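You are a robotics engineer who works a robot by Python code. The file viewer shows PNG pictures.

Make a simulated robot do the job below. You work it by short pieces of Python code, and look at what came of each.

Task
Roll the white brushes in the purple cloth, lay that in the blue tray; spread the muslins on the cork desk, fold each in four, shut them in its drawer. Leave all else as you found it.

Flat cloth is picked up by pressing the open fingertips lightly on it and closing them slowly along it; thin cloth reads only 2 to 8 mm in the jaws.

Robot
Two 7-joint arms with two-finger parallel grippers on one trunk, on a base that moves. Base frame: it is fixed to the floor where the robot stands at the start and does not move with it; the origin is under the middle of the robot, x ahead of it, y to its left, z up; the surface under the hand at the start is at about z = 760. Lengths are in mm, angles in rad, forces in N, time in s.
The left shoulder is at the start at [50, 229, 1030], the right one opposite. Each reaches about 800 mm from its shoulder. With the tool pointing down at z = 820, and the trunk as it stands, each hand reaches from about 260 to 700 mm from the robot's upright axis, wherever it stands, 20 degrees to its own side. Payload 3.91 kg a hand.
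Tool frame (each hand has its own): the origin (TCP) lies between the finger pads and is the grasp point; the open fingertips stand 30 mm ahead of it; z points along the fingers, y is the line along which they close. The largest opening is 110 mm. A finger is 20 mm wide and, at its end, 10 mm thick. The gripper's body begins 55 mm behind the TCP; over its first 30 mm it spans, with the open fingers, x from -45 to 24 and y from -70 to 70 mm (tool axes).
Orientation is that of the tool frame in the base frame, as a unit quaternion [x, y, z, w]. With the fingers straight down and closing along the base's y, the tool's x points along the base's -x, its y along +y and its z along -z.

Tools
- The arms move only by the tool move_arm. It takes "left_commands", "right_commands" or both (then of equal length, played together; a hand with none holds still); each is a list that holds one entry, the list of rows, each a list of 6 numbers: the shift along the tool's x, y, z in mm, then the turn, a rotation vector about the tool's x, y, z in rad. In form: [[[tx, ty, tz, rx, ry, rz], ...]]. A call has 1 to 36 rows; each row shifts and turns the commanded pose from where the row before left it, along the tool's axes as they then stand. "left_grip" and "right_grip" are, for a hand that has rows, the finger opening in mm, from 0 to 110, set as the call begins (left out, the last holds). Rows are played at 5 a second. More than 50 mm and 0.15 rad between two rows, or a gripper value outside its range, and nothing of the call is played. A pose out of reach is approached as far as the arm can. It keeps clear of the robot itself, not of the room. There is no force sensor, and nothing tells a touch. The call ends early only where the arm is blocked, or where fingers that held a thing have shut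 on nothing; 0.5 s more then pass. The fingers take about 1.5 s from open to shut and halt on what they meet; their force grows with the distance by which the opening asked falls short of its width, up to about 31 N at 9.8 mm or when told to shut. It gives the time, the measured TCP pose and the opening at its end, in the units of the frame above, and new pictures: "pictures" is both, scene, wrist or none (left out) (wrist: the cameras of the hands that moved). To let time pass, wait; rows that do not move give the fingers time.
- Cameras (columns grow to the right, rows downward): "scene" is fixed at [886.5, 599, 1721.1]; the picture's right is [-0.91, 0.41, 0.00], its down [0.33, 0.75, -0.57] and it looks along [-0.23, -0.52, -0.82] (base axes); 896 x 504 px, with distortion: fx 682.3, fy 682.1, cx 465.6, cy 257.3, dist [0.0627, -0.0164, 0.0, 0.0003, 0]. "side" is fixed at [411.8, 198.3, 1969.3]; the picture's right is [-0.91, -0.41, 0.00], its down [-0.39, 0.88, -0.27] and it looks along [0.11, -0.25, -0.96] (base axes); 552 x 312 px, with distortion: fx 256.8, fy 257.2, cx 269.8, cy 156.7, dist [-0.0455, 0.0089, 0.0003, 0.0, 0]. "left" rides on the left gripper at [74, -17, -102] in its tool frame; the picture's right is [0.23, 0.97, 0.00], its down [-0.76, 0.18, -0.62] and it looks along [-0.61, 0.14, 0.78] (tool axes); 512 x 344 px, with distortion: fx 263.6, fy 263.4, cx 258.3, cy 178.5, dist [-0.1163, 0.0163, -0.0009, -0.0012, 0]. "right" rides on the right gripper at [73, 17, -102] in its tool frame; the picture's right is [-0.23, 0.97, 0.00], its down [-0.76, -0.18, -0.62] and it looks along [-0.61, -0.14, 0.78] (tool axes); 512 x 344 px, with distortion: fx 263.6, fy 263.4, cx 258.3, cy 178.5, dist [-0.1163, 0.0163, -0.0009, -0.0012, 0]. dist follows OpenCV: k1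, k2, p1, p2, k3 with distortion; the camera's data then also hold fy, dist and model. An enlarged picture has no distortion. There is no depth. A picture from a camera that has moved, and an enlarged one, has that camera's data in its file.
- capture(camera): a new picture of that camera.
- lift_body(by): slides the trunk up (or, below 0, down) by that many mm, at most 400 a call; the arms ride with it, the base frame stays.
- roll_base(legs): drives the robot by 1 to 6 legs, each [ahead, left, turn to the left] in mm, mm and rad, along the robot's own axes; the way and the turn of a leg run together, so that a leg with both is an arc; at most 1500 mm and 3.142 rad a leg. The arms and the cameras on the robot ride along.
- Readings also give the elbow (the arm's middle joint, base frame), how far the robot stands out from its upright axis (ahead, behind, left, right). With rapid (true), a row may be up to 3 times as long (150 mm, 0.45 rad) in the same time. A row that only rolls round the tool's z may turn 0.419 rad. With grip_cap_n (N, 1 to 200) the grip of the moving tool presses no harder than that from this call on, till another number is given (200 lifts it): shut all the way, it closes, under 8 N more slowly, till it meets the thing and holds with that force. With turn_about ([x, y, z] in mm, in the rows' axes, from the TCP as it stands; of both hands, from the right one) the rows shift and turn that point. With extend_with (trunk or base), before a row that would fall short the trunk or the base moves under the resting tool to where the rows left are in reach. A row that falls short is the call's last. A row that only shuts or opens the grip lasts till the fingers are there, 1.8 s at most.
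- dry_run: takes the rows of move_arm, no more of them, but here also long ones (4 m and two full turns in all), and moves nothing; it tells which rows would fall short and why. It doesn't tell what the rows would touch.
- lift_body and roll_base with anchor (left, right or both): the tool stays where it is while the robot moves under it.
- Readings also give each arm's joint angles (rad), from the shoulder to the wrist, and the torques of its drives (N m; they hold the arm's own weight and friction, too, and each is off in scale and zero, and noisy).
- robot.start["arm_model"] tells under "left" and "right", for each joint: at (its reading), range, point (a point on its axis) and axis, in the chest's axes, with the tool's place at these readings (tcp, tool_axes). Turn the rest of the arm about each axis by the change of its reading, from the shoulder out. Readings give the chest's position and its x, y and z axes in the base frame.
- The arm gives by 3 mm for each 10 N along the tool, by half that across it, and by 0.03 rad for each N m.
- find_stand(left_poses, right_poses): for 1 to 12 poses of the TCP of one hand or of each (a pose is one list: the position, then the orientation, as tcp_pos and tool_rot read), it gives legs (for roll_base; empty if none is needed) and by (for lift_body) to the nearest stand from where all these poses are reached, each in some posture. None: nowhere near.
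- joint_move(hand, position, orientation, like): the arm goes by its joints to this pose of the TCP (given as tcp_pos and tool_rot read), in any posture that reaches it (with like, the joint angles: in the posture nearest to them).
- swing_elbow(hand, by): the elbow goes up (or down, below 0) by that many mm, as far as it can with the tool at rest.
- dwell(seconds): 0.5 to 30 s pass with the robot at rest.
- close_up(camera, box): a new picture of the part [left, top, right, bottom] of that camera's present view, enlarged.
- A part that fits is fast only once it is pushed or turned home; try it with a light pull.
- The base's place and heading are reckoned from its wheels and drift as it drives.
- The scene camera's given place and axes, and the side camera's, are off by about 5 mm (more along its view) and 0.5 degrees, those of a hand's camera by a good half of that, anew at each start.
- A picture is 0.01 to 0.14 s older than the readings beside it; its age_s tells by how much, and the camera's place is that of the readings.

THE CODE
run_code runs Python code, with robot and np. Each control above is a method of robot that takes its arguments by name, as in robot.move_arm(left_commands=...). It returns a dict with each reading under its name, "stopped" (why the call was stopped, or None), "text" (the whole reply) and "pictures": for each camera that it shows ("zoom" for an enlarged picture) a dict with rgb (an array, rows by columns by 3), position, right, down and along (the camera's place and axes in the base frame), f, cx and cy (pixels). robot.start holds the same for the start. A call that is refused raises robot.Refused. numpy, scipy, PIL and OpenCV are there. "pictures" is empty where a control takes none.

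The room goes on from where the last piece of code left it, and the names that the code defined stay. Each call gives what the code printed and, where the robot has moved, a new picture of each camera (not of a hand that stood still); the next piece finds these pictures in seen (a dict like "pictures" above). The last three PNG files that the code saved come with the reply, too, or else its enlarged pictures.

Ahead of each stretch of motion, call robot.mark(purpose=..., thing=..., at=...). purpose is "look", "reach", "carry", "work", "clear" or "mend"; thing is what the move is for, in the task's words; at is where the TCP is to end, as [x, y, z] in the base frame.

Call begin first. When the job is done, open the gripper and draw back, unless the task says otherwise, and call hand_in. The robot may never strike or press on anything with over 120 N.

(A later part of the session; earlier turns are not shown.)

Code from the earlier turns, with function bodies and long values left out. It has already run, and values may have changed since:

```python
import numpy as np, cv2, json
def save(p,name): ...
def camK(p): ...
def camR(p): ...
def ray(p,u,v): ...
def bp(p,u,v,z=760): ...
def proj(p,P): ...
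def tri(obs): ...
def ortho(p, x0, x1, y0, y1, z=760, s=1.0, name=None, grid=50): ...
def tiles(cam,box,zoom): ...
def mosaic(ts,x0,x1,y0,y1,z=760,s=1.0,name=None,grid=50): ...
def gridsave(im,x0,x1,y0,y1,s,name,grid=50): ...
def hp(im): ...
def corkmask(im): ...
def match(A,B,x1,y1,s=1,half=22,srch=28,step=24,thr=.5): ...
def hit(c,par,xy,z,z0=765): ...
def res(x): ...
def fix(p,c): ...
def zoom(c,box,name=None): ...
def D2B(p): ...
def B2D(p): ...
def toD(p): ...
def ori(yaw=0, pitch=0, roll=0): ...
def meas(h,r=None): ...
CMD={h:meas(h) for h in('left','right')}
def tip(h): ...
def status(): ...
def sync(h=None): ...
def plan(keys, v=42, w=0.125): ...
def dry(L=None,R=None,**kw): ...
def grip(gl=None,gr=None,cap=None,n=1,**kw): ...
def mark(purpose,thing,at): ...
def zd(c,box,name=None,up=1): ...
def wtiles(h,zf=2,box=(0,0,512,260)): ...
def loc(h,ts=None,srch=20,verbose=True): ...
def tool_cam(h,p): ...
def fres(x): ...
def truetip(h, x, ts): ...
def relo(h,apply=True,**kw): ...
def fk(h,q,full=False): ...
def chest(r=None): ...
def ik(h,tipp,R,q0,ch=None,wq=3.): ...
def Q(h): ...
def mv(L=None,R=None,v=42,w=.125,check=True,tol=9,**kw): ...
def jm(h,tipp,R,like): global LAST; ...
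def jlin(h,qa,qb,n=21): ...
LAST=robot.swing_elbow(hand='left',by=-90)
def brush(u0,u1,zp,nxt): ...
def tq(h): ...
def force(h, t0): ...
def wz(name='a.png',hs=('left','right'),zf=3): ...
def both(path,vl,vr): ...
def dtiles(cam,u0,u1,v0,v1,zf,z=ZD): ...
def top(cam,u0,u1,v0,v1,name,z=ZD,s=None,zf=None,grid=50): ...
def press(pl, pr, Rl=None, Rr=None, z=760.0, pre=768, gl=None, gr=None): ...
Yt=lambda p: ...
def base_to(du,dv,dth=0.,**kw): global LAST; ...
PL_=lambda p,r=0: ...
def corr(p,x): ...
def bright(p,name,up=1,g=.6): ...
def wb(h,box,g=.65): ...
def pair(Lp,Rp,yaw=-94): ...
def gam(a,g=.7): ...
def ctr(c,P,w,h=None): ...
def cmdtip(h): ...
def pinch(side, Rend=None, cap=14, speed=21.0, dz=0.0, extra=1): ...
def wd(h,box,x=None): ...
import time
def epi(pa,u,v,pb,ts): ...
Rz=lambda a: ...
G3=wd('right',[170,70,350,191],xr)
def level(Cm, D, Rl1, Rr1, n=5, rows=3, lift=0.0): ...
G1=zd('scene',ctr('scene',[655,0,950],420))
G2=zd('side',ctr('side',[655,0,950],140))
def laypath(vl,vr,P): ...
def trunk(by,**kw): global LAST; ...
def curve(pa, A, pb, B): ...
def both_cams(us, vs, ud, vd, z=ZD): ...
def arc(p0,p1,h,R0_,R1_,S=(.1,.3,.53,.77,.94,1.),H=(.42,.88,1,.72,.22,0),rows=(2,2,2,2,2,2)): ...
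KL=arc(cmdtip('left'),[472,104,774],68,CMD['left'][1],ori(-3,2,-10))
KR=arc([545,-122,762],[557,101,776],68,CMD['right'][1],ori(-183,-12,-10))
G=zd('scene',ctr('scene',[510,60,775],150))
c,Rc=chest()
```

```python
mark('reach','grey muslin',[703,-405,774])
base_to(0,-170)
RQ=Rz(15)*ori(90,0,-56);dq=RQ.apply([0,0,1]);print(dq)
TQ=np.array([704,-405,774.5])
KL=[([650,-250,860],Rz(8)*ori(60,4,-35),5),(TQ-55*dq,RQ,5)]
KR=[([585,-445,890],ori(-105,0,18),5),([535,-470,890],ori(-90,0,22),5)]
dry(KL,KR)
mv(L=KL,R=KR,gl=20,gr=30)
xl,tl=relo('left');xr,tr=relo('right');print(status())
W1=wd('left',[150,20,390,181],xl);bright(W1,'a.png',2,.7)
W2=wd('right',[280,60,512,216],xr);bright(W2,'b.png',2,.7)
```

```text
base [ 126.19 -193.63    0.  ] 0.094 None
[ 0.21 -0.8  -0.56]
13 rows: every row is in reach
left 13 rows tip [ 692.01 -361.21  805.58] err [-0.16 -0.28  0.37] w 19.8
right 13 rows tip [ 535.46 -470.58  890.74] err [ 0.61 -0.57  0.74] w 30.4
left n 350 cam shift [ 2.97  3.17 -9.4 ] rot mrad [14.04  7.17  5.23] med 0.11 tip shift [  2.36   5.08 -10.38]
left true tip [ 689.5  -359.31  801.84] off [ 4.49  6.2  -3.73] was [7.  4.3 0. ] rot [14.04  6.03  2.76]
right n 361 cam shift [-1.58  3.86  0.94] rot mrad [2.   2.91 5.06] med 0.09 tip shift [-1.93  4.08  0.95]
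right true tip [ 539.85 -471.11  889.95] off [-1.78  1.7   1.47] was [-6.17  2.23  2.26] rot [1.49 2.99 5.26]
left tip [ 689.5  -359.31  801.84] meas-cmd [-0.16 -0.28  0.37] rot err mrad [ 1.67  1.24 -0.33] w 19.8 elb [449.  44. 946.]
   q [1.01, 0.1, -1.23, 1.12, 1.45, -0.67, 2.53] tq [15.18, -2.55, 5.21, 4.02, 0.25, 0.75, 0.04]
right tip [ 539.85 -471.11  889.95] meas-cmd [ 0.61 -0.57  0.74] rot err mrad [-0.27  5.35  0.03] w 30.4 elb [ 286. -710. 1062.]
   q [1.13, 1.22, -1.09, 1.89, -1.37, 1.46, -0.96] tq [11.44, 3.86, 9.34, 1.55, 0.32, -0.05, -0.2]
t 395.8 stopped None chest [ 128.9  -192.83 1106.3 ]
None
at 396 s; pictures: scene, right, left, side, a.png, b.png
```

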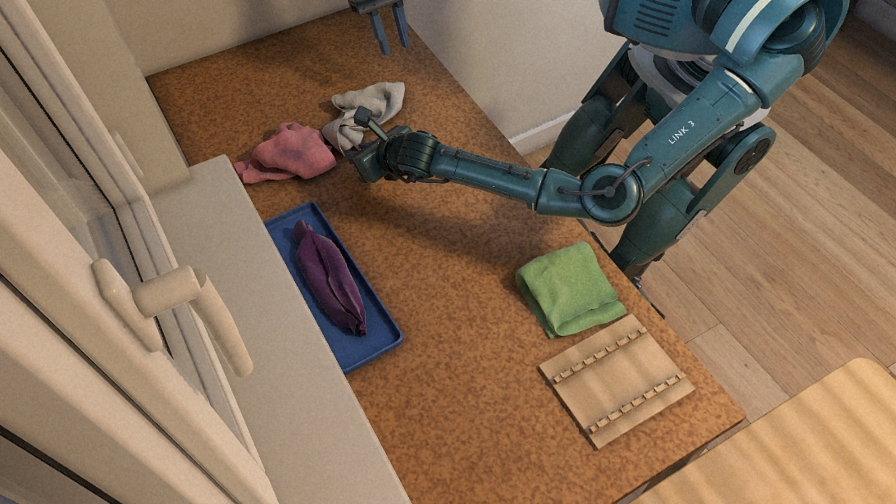

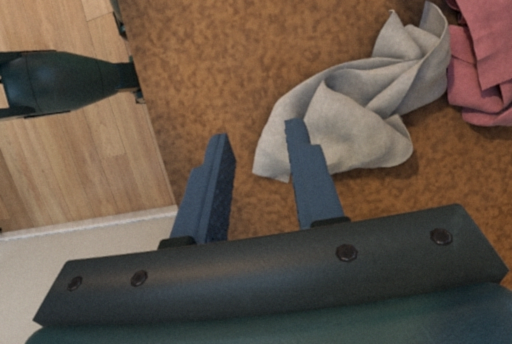

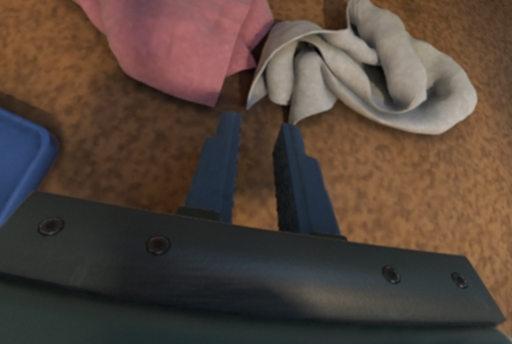

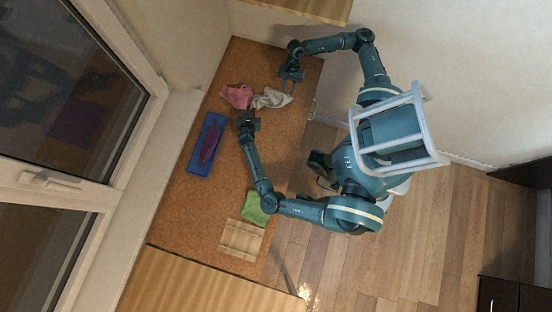

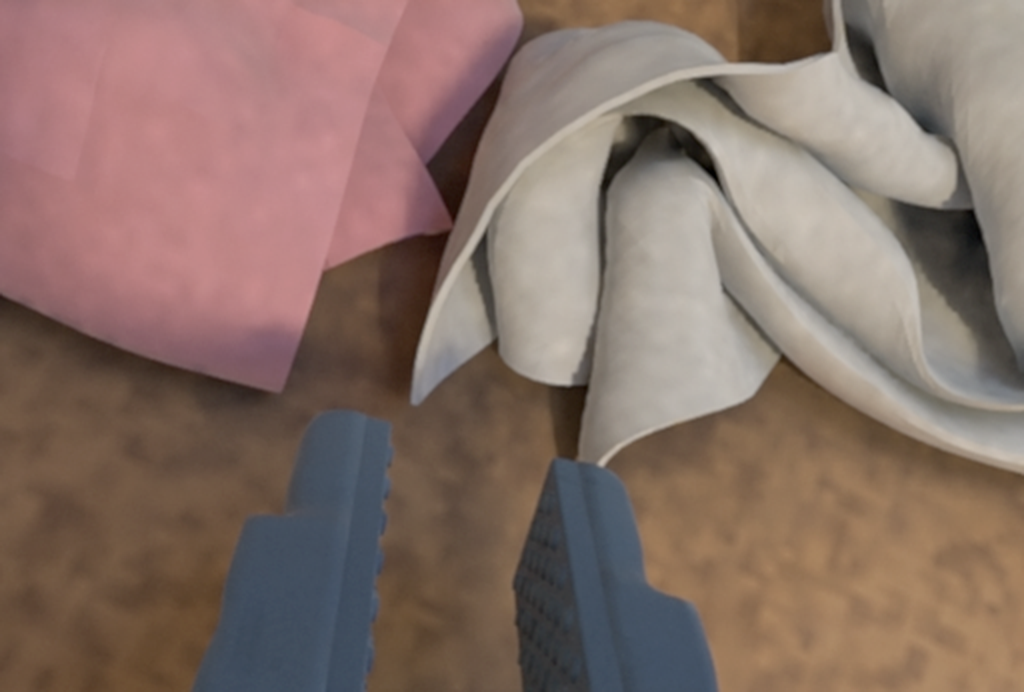

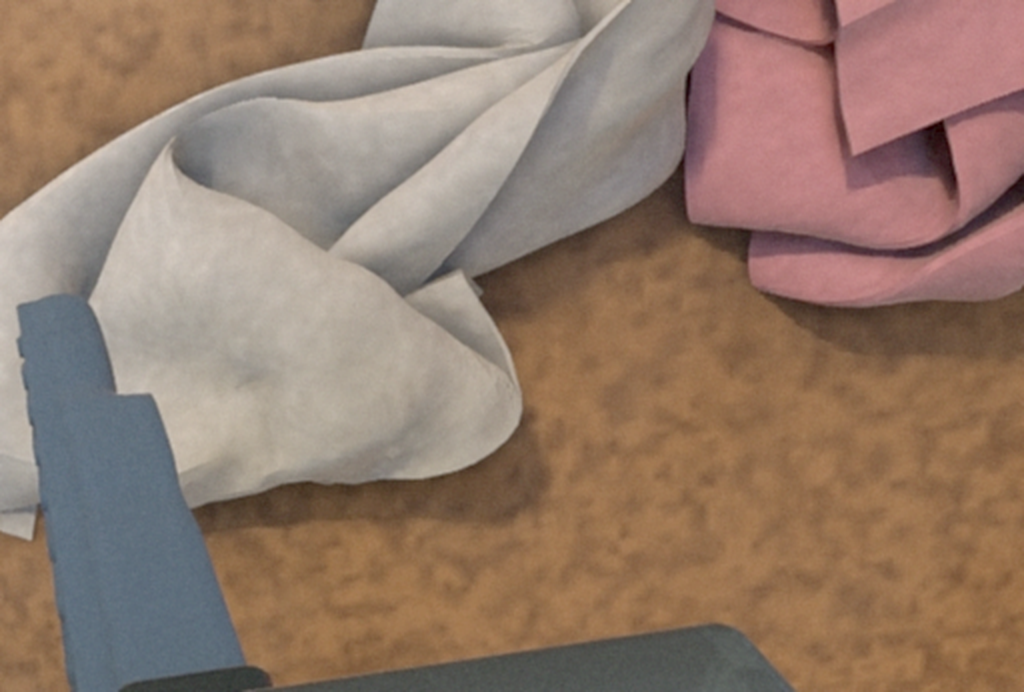

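```python
print(proj(W1,np.array([701.2,-387.3,774.7]))*2)
sync();TQ=np.array([703.5,-404,775.])
mv(L=[(TQ-22*dq,RQ,2),(TQ,RQ,3)],cap=14)
W1=wd('left',[170,70,350,191],xl);bright(W1,'a.png',2,.7)
```

```text
[[415.27 404.61]]
left 5 rows tip [ 702.94 -404.58  774.82] err [-0.61 -0.64 -0.11] w 19.8
at 397 s; pictures: scene, left, side, a.png
```

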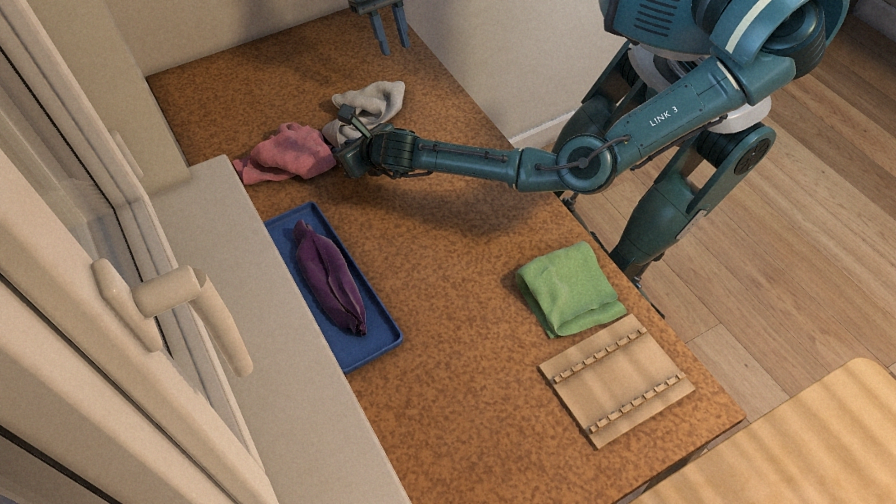

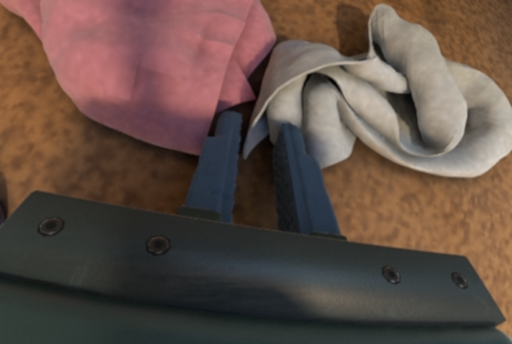

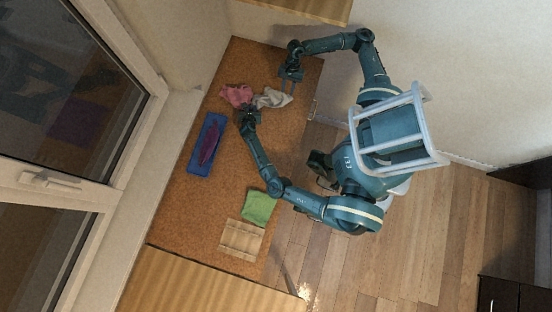

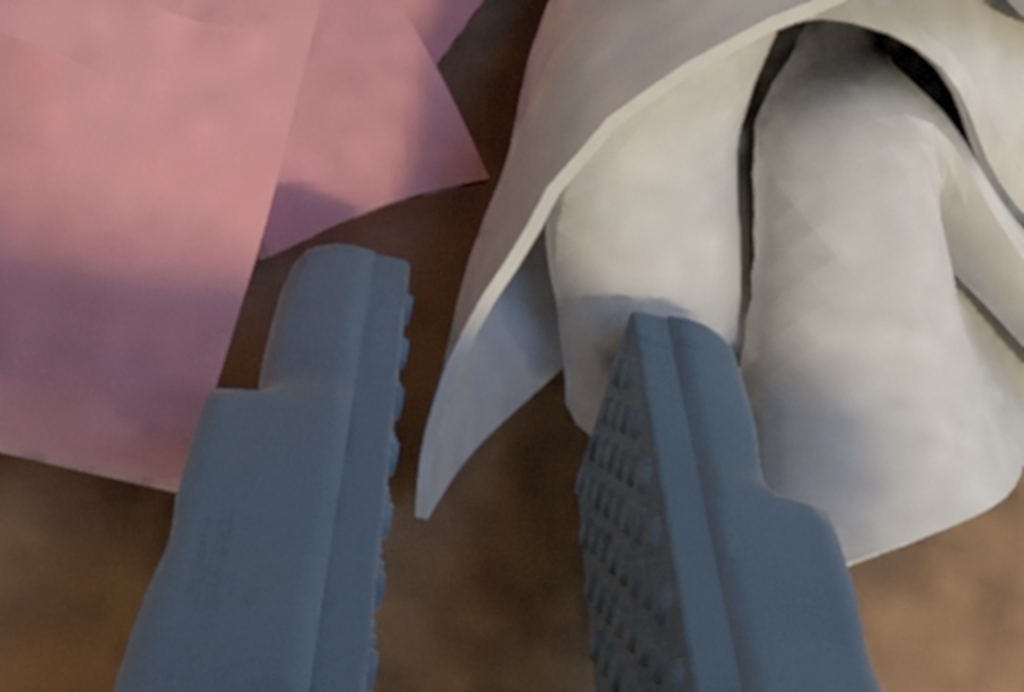

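```python
def injaw(h,p,u,v,ys=(-8,-4,0,4,8)):
    R_=meas(h)[1];t_=tip(h);o=R_.inv().apply(np.array(p['position'])-t_);r=R_.inv().apply(ray(p,u,v))
    return [(o+r*(y-o[1])/r[1]).round(1).tolist() for y in ys]
def inz(h,p,u,v,zs):
    R_=meas(h)[1];t_=tip(h);o=R_.inv().apply(np.array(p['position'])-t_);r=R_.inv().apply(ray(p,u,v))
    return [(o+r*(z-o[2])/r[2]).round(1).tolist() for z in zs]
print(inz('left',W1,422/2,517/2,(-20,-15,-10,-5,0)))
print('at z=774.7',meas('left')[1].inv().apply(bp(W1,422/2,517/2,774.7)-tip('left')),bp(W1,422/2,517/2,774.7))
G=zd('side',ctr('side',[695,-400,775],40));bright(G,'b.png',2,.7)
```

```text
[[-4.9, -3.8, -20.0], [-8.4, -3.3, -15.0], [-11.9, -2.8, -10.0], [-15.5, -2.3, -5.0], [-19.0, -1.9, 0.0]]
at z=774.7 [ -9.39  -3.15 -13.6 ] [ 701.71 -387.8   774.7 ]
at 397 s; pictures: b.png
```

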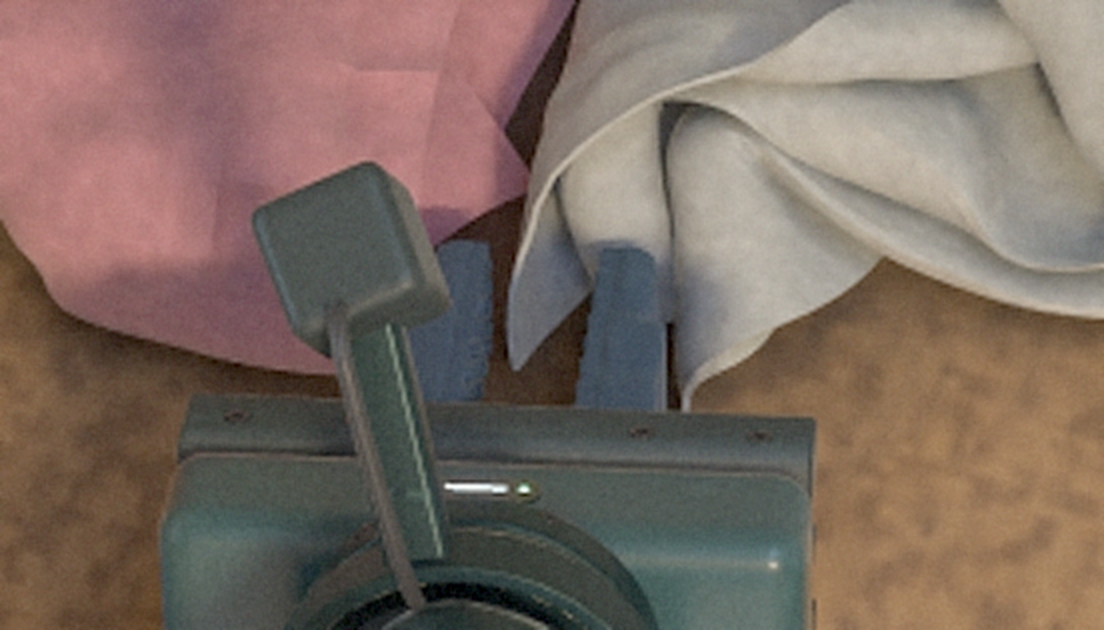

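```python
mv(L=[(TQ+[2,0,0],RQ,6)],gl=0,cap=14)
print(LAST['left_gripper_width'])
if LAST['left_gripper_width']>1:
    mark('work','grey muslin',[715,-225,880])
    KL=[([708,-385,800],Rz(12)*ori(82,2,-50),2),([718,-300,850],Rz(5)*ori(45,8,-36),5),([715,-225,880],ori(0,12,-25),6)]
    mv(L=KL,cap=14)
    H1=zd('scene',ctr('scene',[640,-380,800],230));bright(H1,'a.png',1,.8)
    H2=zd('side',ctr('side',[640,-380,800],92));bright(H2,'b.png',2,.8)
```

```text
left 6 rows tip [ 704.63 -404.67  774.85] err [-0.9  -0.64 -0.21] w 2.0
2.0
left 17 rows tip [ 714.25 -225.52  879.89] err [-0.88 -0.54 -0.13] w 2.0
at 403 s; pictures: scene, left, side, a.png, b.png
```

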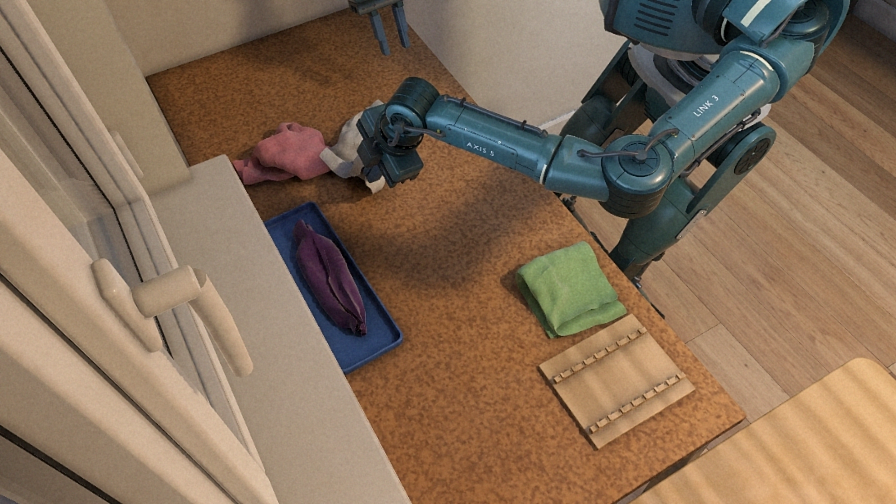

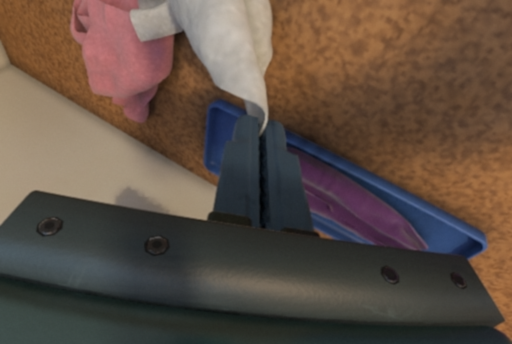

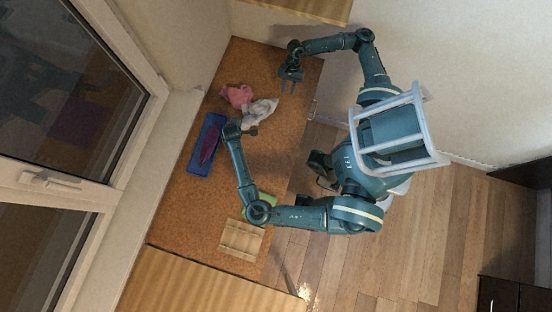

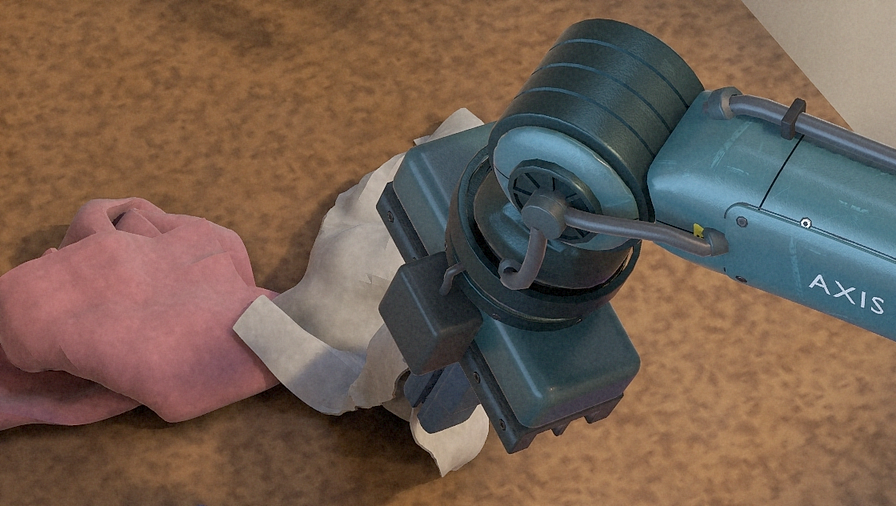

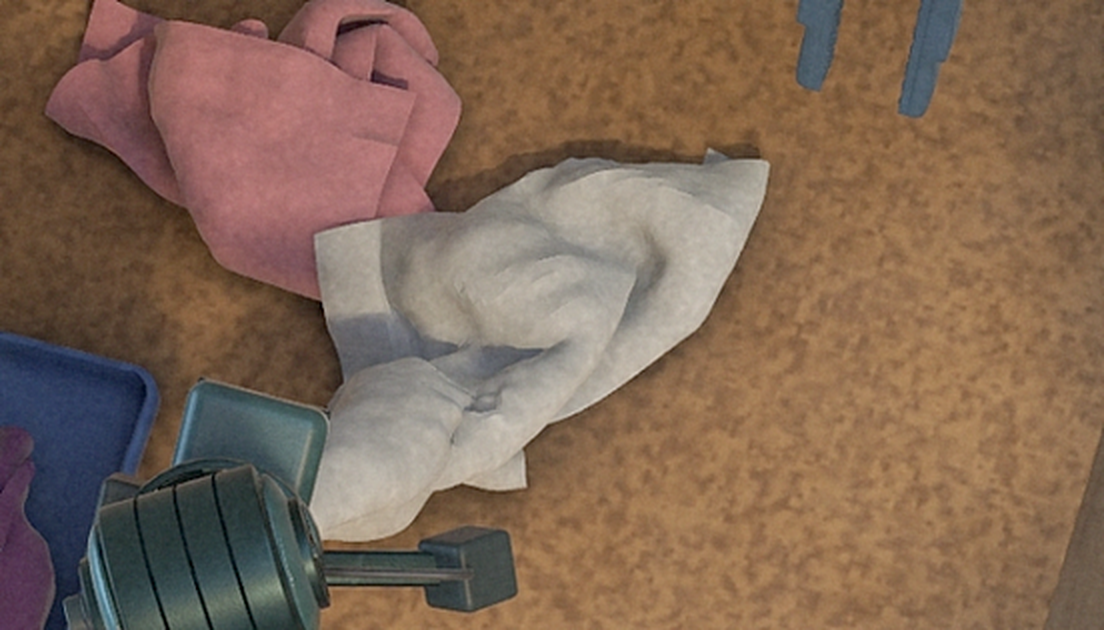

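```python
print('Q3',tri([(H1,233,326),(H2,315/2,235/2)]))
print('Q3b',tri([(H1,263,295),(H2,382/2,219/2)]))
curve(H1,[(260,360),(290,390),(325,412)],H2,np.array([(315,235),(318,290),(330,335),(342,380)])/2)
xr,tr=relo('right');xl,tl=relo('left')
W2=wd('right',[230,0,512,190],xr);bright(W2,'a.png',2,.8)
W1=wd('left',[100,0,340,161],xl);bright(W1,'b.png',2,.8)
```

```text
Q3 (array([ 748.15, -385.7 ,  803.99]), [array([0.8, 0.3]), array([-0.1, -0.3])])
Q3b (array([ 726.01, -405.4 ,  795.06]), [array([0.8, 0.2]), array([-0.1, -0.3])])
(260, 360) [ 743.4 -371.7  791.5] 0.4
(290, 390) [ 736.  -359.1  778.6] 0.4
(325, 412) [ 726.1 -343.9  772.2] 0.3
right n 320 cam shift [-1.51  4.4   0.93] rot mrad [1.28 2.84 5.04] med 0.08 tip shift [-1.85  4.5   0.96]
right true tip [ 539.94 -470.78  889.86] off [-1.71  2.13  1.48] was [-1.78  1.7   1.47] rot [0.78 2.92 5.23]
left n 335 cam shift [14.65 10.87  0.94] rot mrad [-3.4  23.25  4.13] med 0.21 tip shift [12.19 10.9  -1.25]
left true tip [ 716.11 -221.66  886.26] off [ 6.35 10.06  2.64] was [ 4.49  6.2  -3.73] rot [-1.55 22.69  2.21]
at 403 s; pictures: a.png, b.png
```

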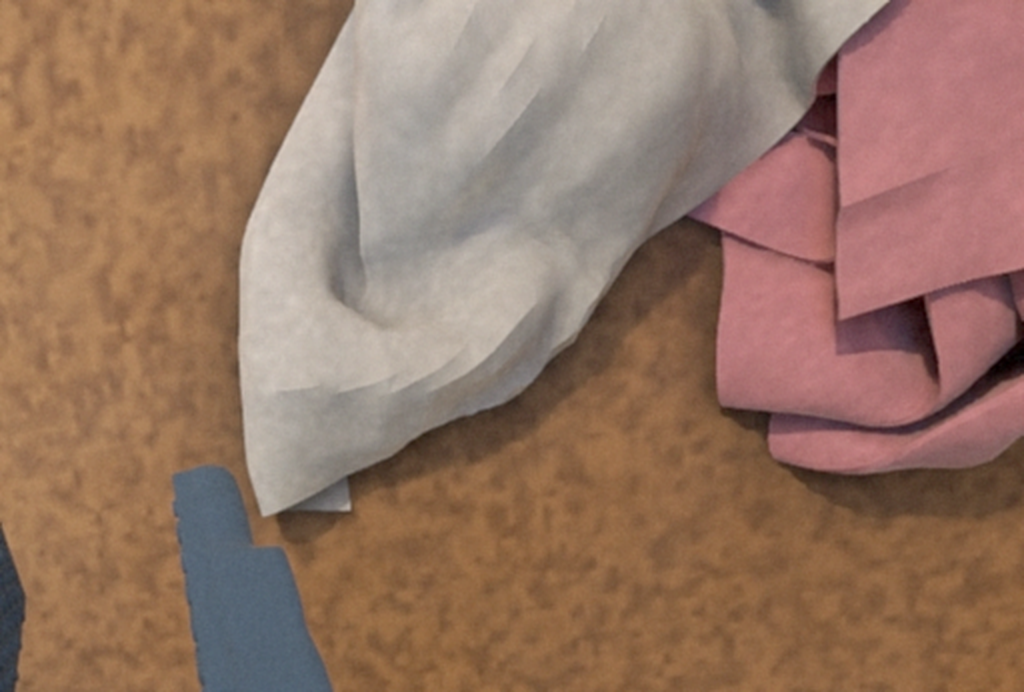

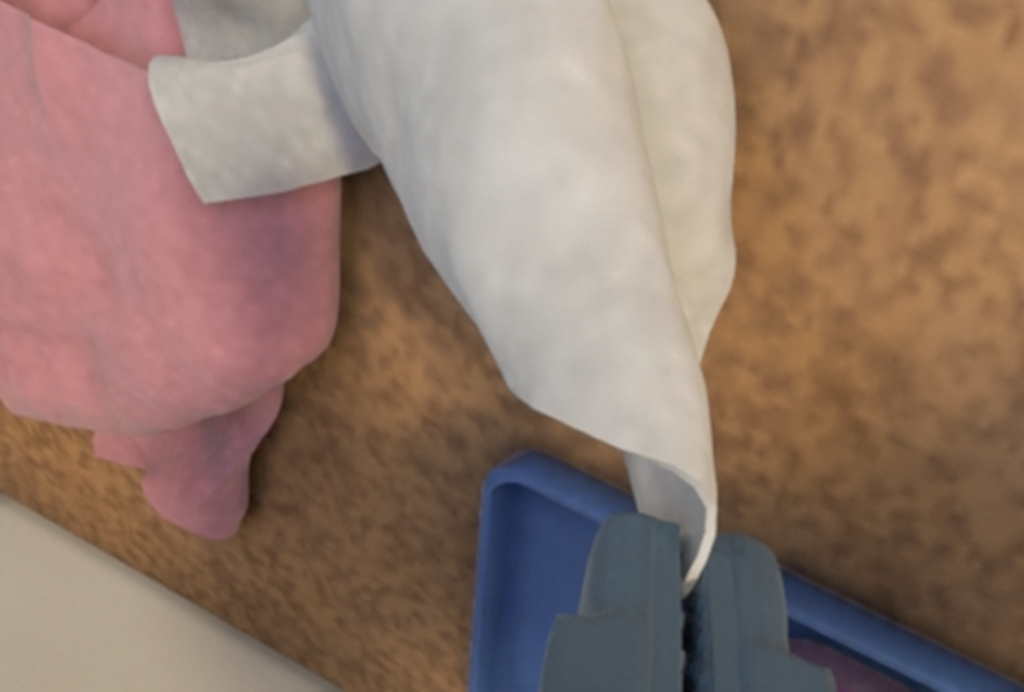

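```python
sync()
KL=[([705,-215,960],ori(-8,18,-18),3),([675,-180,1085],ori(-22,27,-10),4),([635,-135,1170],ori(-35,32,-8),5)]
KR=[([545,-455,900],ori(-90,0,34),3),([570,-400,925],ori(-90,3,58),4),([595,-335,945],ori(-90,5,82),5)]
dry(KL,KR)
mark('carry','grey muslin',[635,-135,1170])
mv(L=KL,R=KR,cap=14)
time.sleep(2.8);print(status())
```

```text
12 rows: every row is in reach
left 12 rows tip [ 634.99 -134.4  1169.58] err [-0.06  0.65 -0.46] w 2.0
right 12 rows tip [ 594.15 -334.6   944.68] err [-0.75  0.4  -0.28] w 30.4
left tip [ 634.99 -134.4  1169.58] meas-cmd [-0.06  0.65 -0.46] rot err mrad [ 1.28 -2.83 -5.26] w 2.0 elb [ 443.  150. 1233.]
   q [2.01, 0.45, -1.31, 1.68, 1.51, -1.68, 0.68] tq [12.64, -0.41, 5.77, -2.41, -0.47, 0.29, -0.06]
right tip [ 594.15 -334.6   944.68] meas-cmd [-0.75  0.4  -0.28] rot err mrad [-1.9  -7.57  4.41] w 30.4 elb [ 303. -678.  985.]
   q [0.76, 1.0, -0.89, 1.65, -0.56, 1.0, -1.51] tq [12.44, 5.71, 9.56, 4.57, 0.94, -0.13, -0.33]
t 405.9 stopped None chest [ 128.89 -192.93 1107.  ]
None
at 406 s; pictures: scene, right, left, side
```

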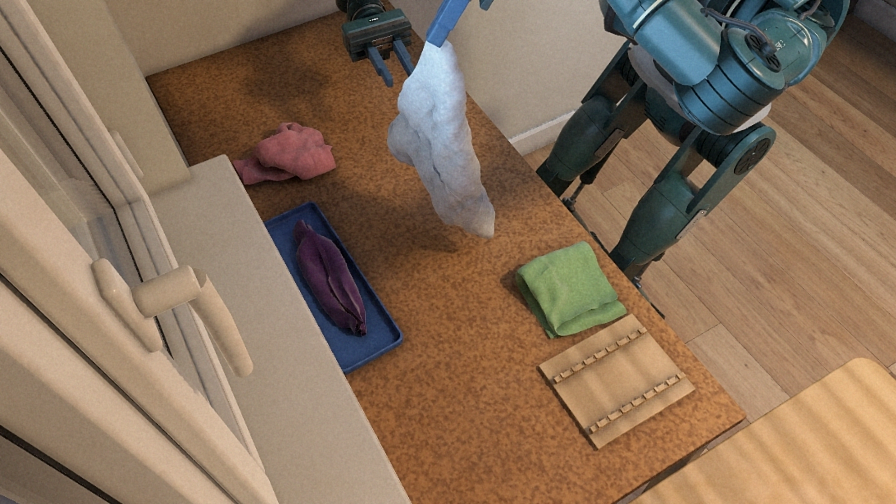

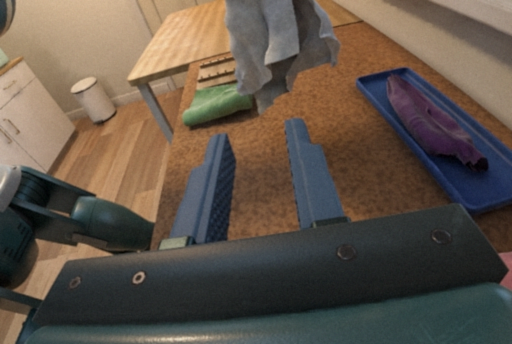

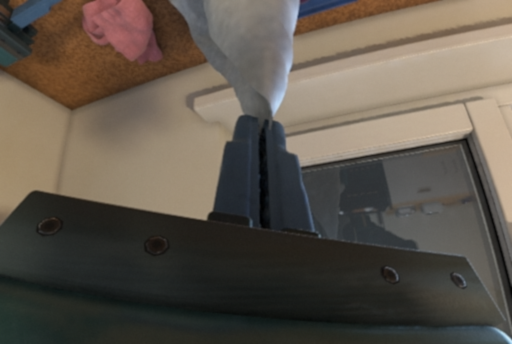

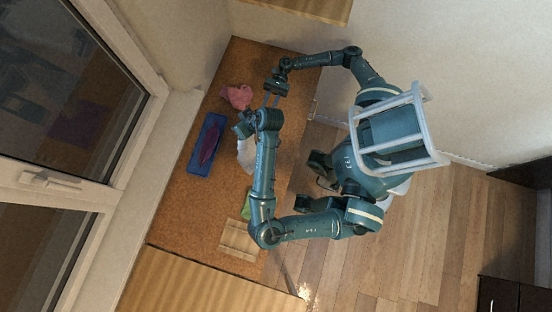

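```python
time.sleep(2.8)
xr,tr=relo('right')
def views(P,w=300,box=[130,0,400,181]):
    global G1,G2,G3
    G1=zd('scene',ctr('scene',P,w));bright(G1,'a.png',1,.8)
    G2=zd('side',ctr('side',P,92));bright(G2,'b.png',2,.8)
    G3=wd('right',box,xr);bright(G3,'c.png',2,.8)
views([635,-135,960],330)
```

```text
right n 371 cam shift [-1.37  6.91  5.01] rot mrad [ 2.53  0.69 10.61] med 0.1 tip shift [-2.73  7.08  5.32]
right true tip [ 593.18 -331.29  946.73] off [-2.68  5.44  3.53] was [-1.71  2.13  1.48] rot [ 2.01  0.61 10.77]
at 411 s; pictures: a.png, b.png, c.png
```

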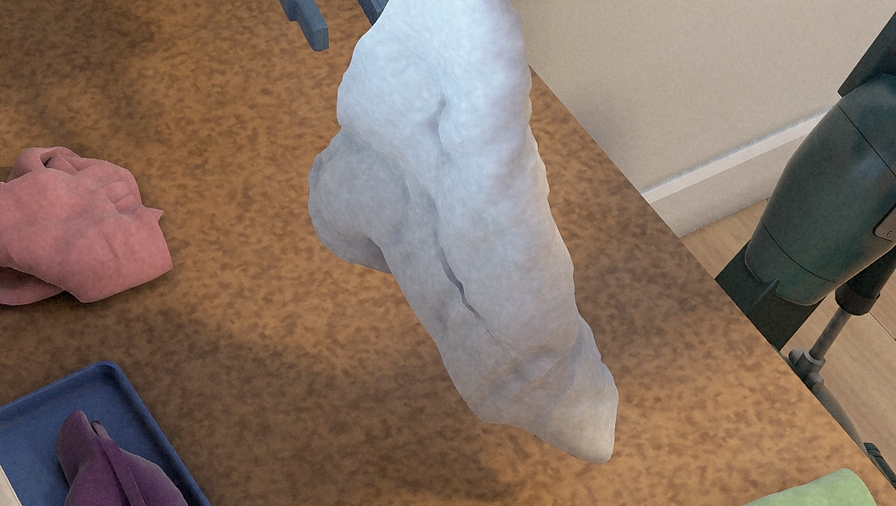

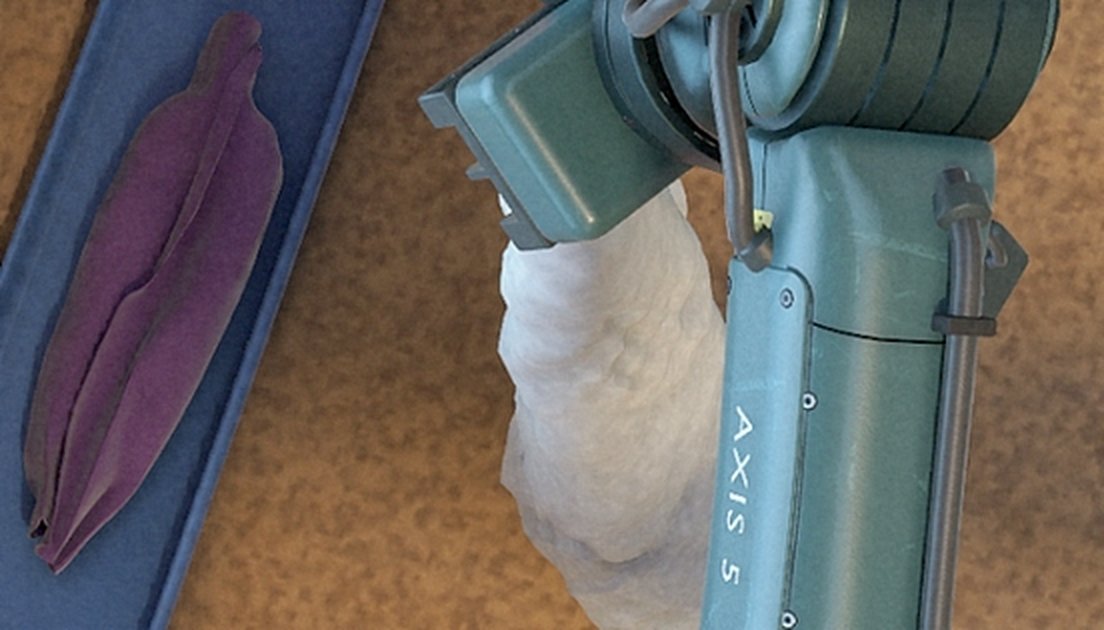

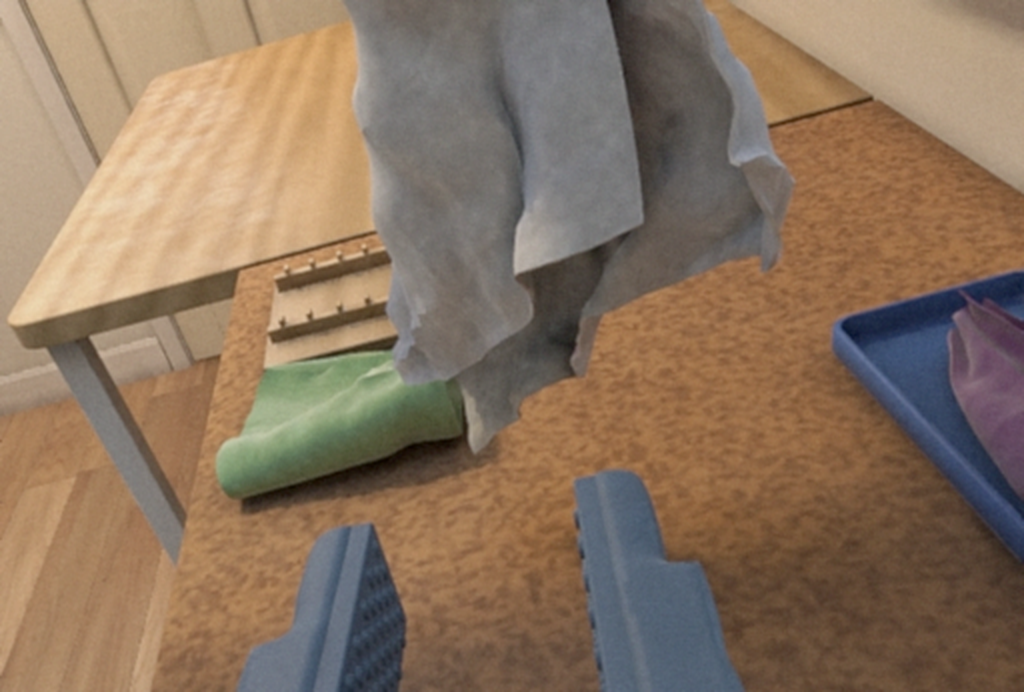

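```python
time.sleep(1)
G3=wd('right',[250,0,370,81],xr);bright(G3,'c.png',2,.7)
xl,tl=relo('left')
G4=wd('left',[120,0,340,148],xl);bright(G4,'b.png',2,.8)
G1=zd('scene',ctr('scene',[680,-170,930],150));bright(G1,'a.png',1,.8)
T=tip('left')
```

```text
left n 429 cam shift [10.58  1.19  4.94] rot mrad [ 6.54  4.3  19.92] med 0.09 tip shift [11.    4.24  4.14]
left true tip [ 632.67 -139.19 1171.61] off [4.02 5.27 4.66] was [ 6.35 10.06  2.64] rot [ 8.89  3.57 18.76]
at 411 s; pictures: c.png, b.png, a.png
```

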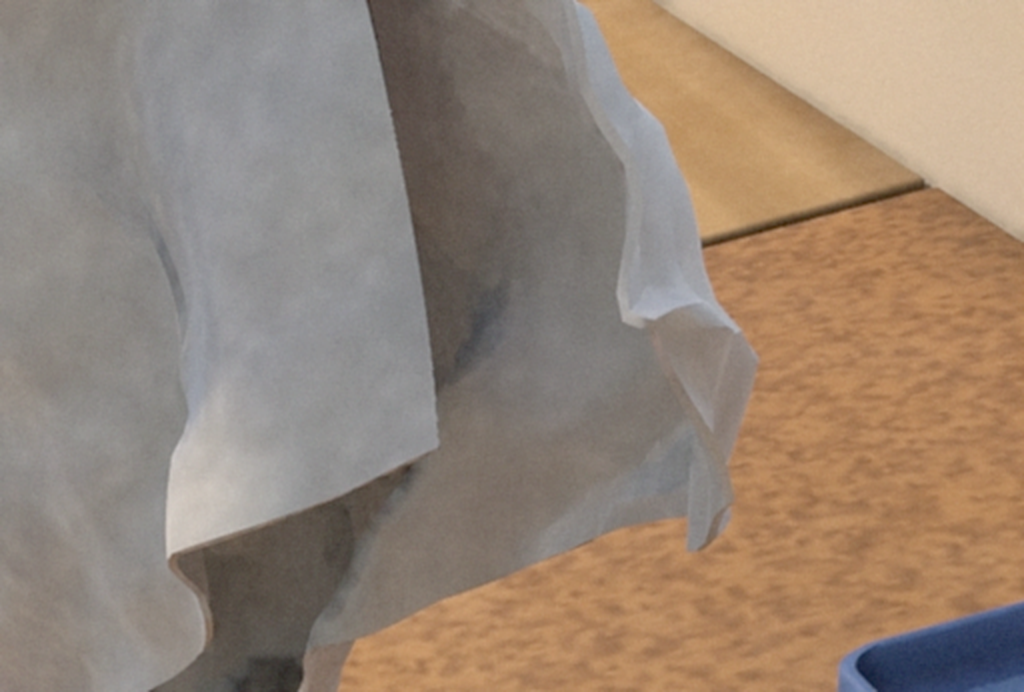

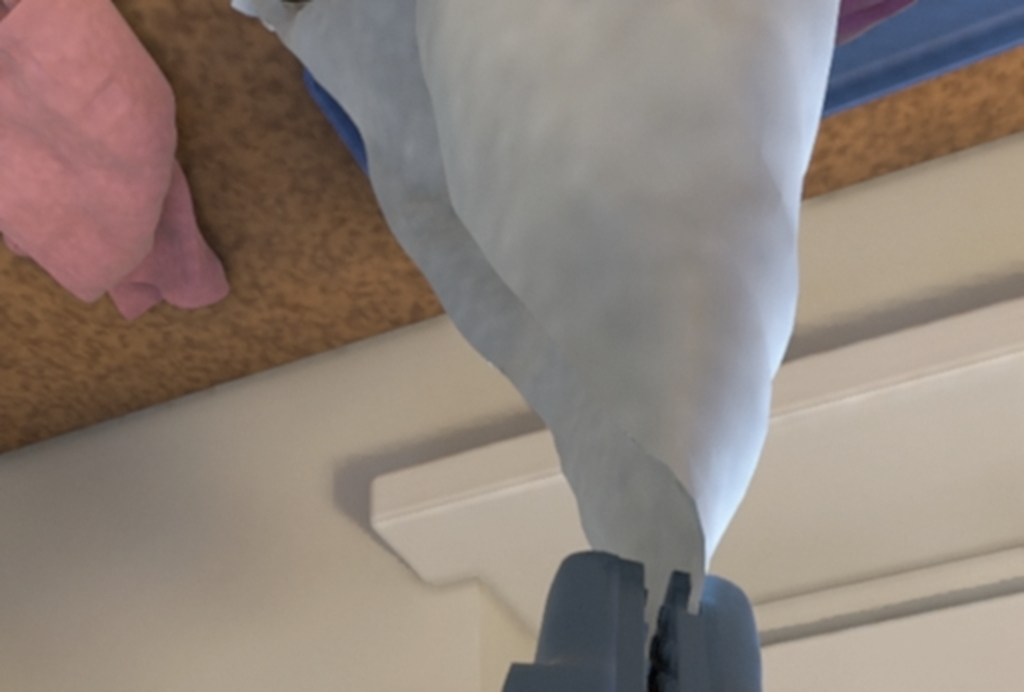

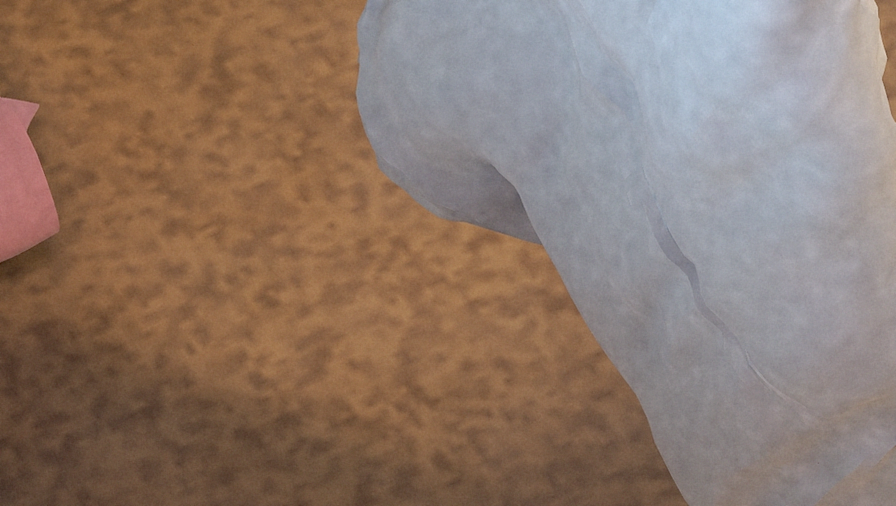

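```python
epi(G3,438/2,445/2,G1,np.arange(260,360,15.))
sync();Rl=CMD['left'][1]
KL=[([628,-135,1170],Rz(-38)*Rl,7),([622,-130,1168],Rz(-75)*Rl,8)]
KR=[([585,-305,942],ori(-90,3,82),7),([575,-280,938],ori(-90,0,82),8)]
dry(KL,KR)
mark('reach','grey muslin',[580,-150,932])
mv(L=KL,R=KR,gr=24,cap=14)
time.sleep(2.8)
```

```text
260 [ 645. -214.  946.] [489.  55.] dist 238.0
275 [ 648. -200.  941.] [506. 107.] dist 239.0
290 [ 650. -186.  935.] [523. 158.] dist 241.0
305 [ 653. -173.  930.] [540. 210.] dist 245.0
320 [ 656. -159.  925.] [557. 262.] dist 249.0
335 [ 658. -145.  919.] [574. 315.] dist 254.0
350 [ 661. -131.  914.] [592. 368.] dist 260.0
15 rows: every row is in reach
left 15 rows tip [ 622.09 -129.9  1167.56] err [ 0.11  0.17 -0.49] w 2.0
right 15 rows tip [ 574.64 -280.74  938.43] err [-0.33 -0.74  0.45] w 23.4
at 415 s; pictures: scene, right, left, side
```

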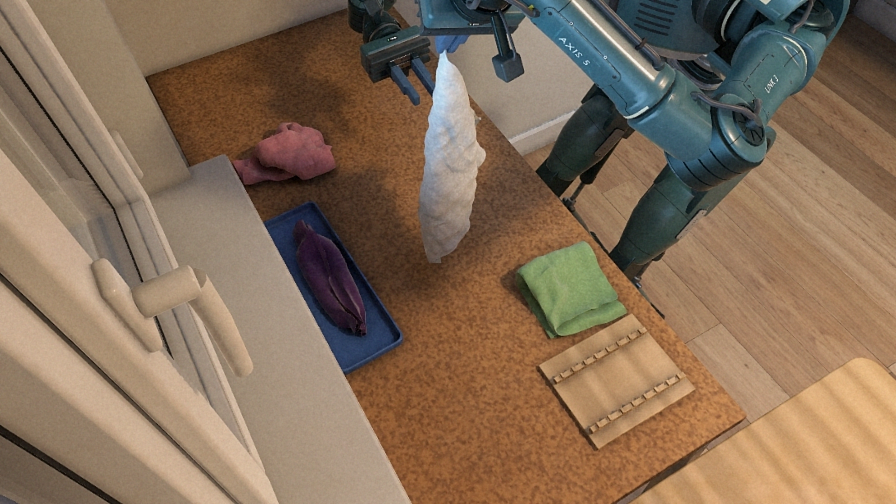

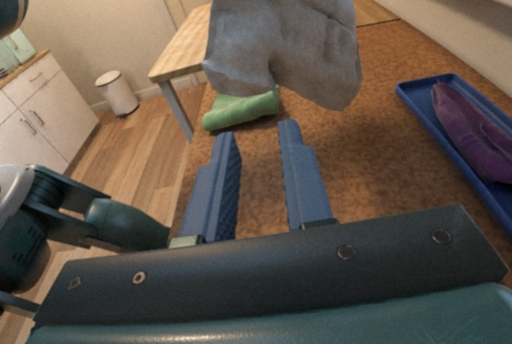

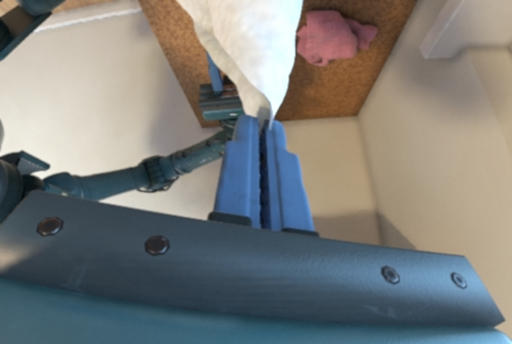

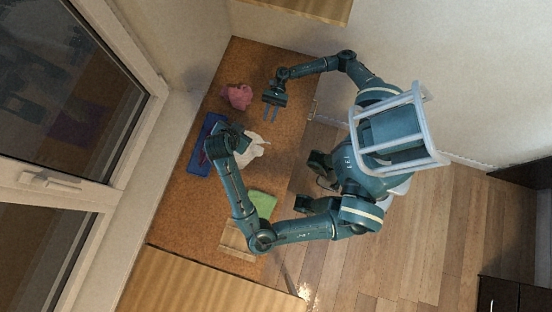

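```python
time.sleep(2.8)
xr,tr=relo('right');xl,tl=relo('left');T=tip('left')
views([600,-160,950],260)
```

```text
right n 325 cam shift [-1.63  6.52  5.54] rot mrad [ 1.98  1.72 11.3 ] med 0.1 tip shift [-3.15  6.5   5.81]
right true tip [ 574.31 -281.32  938.92] off [-3.01  4.86  4.01] was [-2.68  5.44  3.53] rot [ 1.48  1.59 11.46]
left n 918 cam shift [-0.07 -3.42  2.62] rot mrad [ 3.05  1.56 11.76] med 0.1 tip shift [ 1.4  -3.23  2.21]
left true tip [ 618.71 -131.39 1165.59] off [0.65 3.78 2.69] was [4.02 5.27 4.66] rot [ 2.94 -0.9  10.61]
at 416 s; pictures: a.png, b.png, c.png
```

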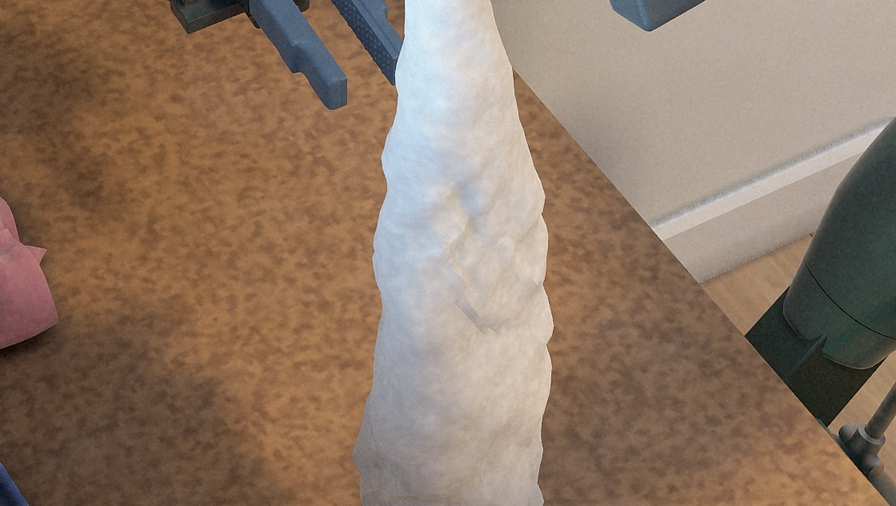

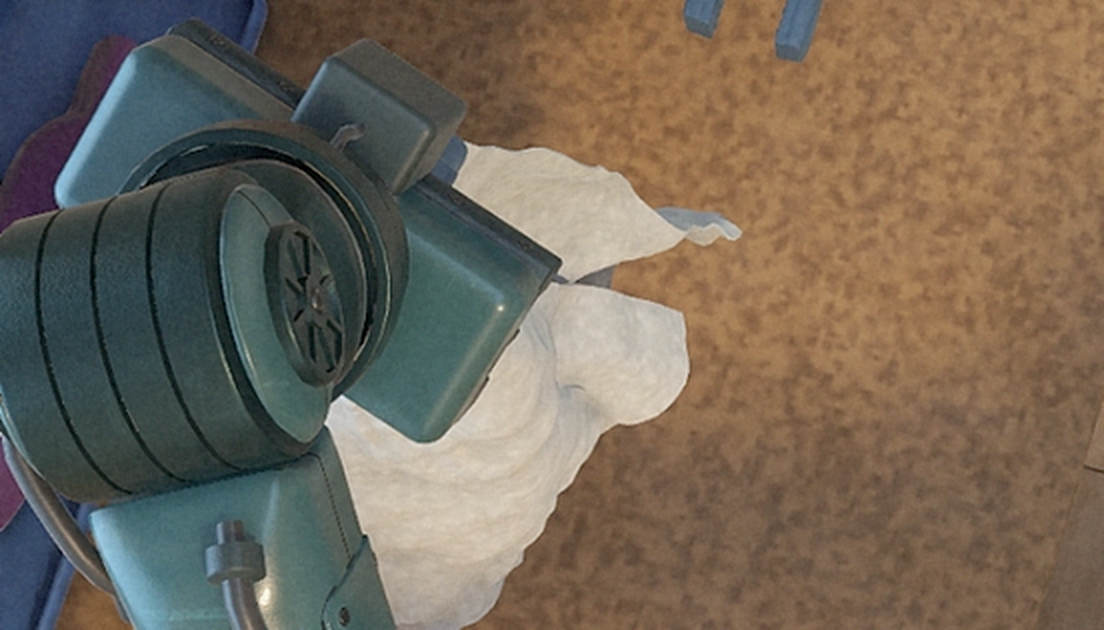

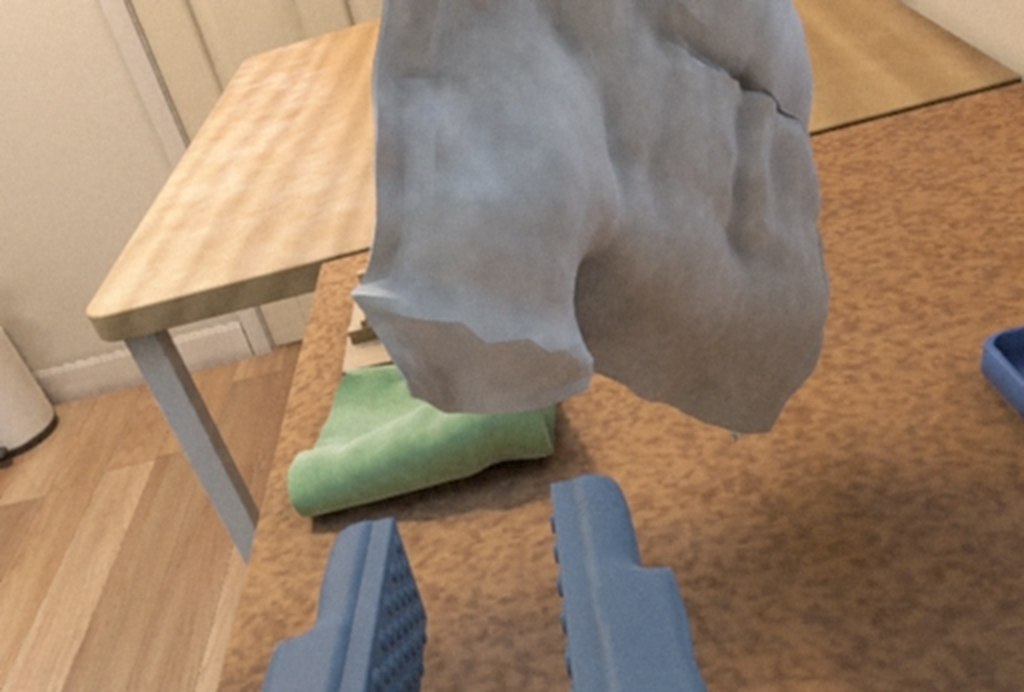

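```python
G3=wd('right',[180,30,310,117],xr);bright(G3,'c.png',2,.7)
G2=zd('side',ctr('side',[575,-185,930],46));bright(G2,'b.png',2,.8)
G4=wd('left',[120,0,300,121],xl);bright(G4,'a.png',2,.8)
```

```text
at 416 s; pictures: c.png, b.png, a.png
```

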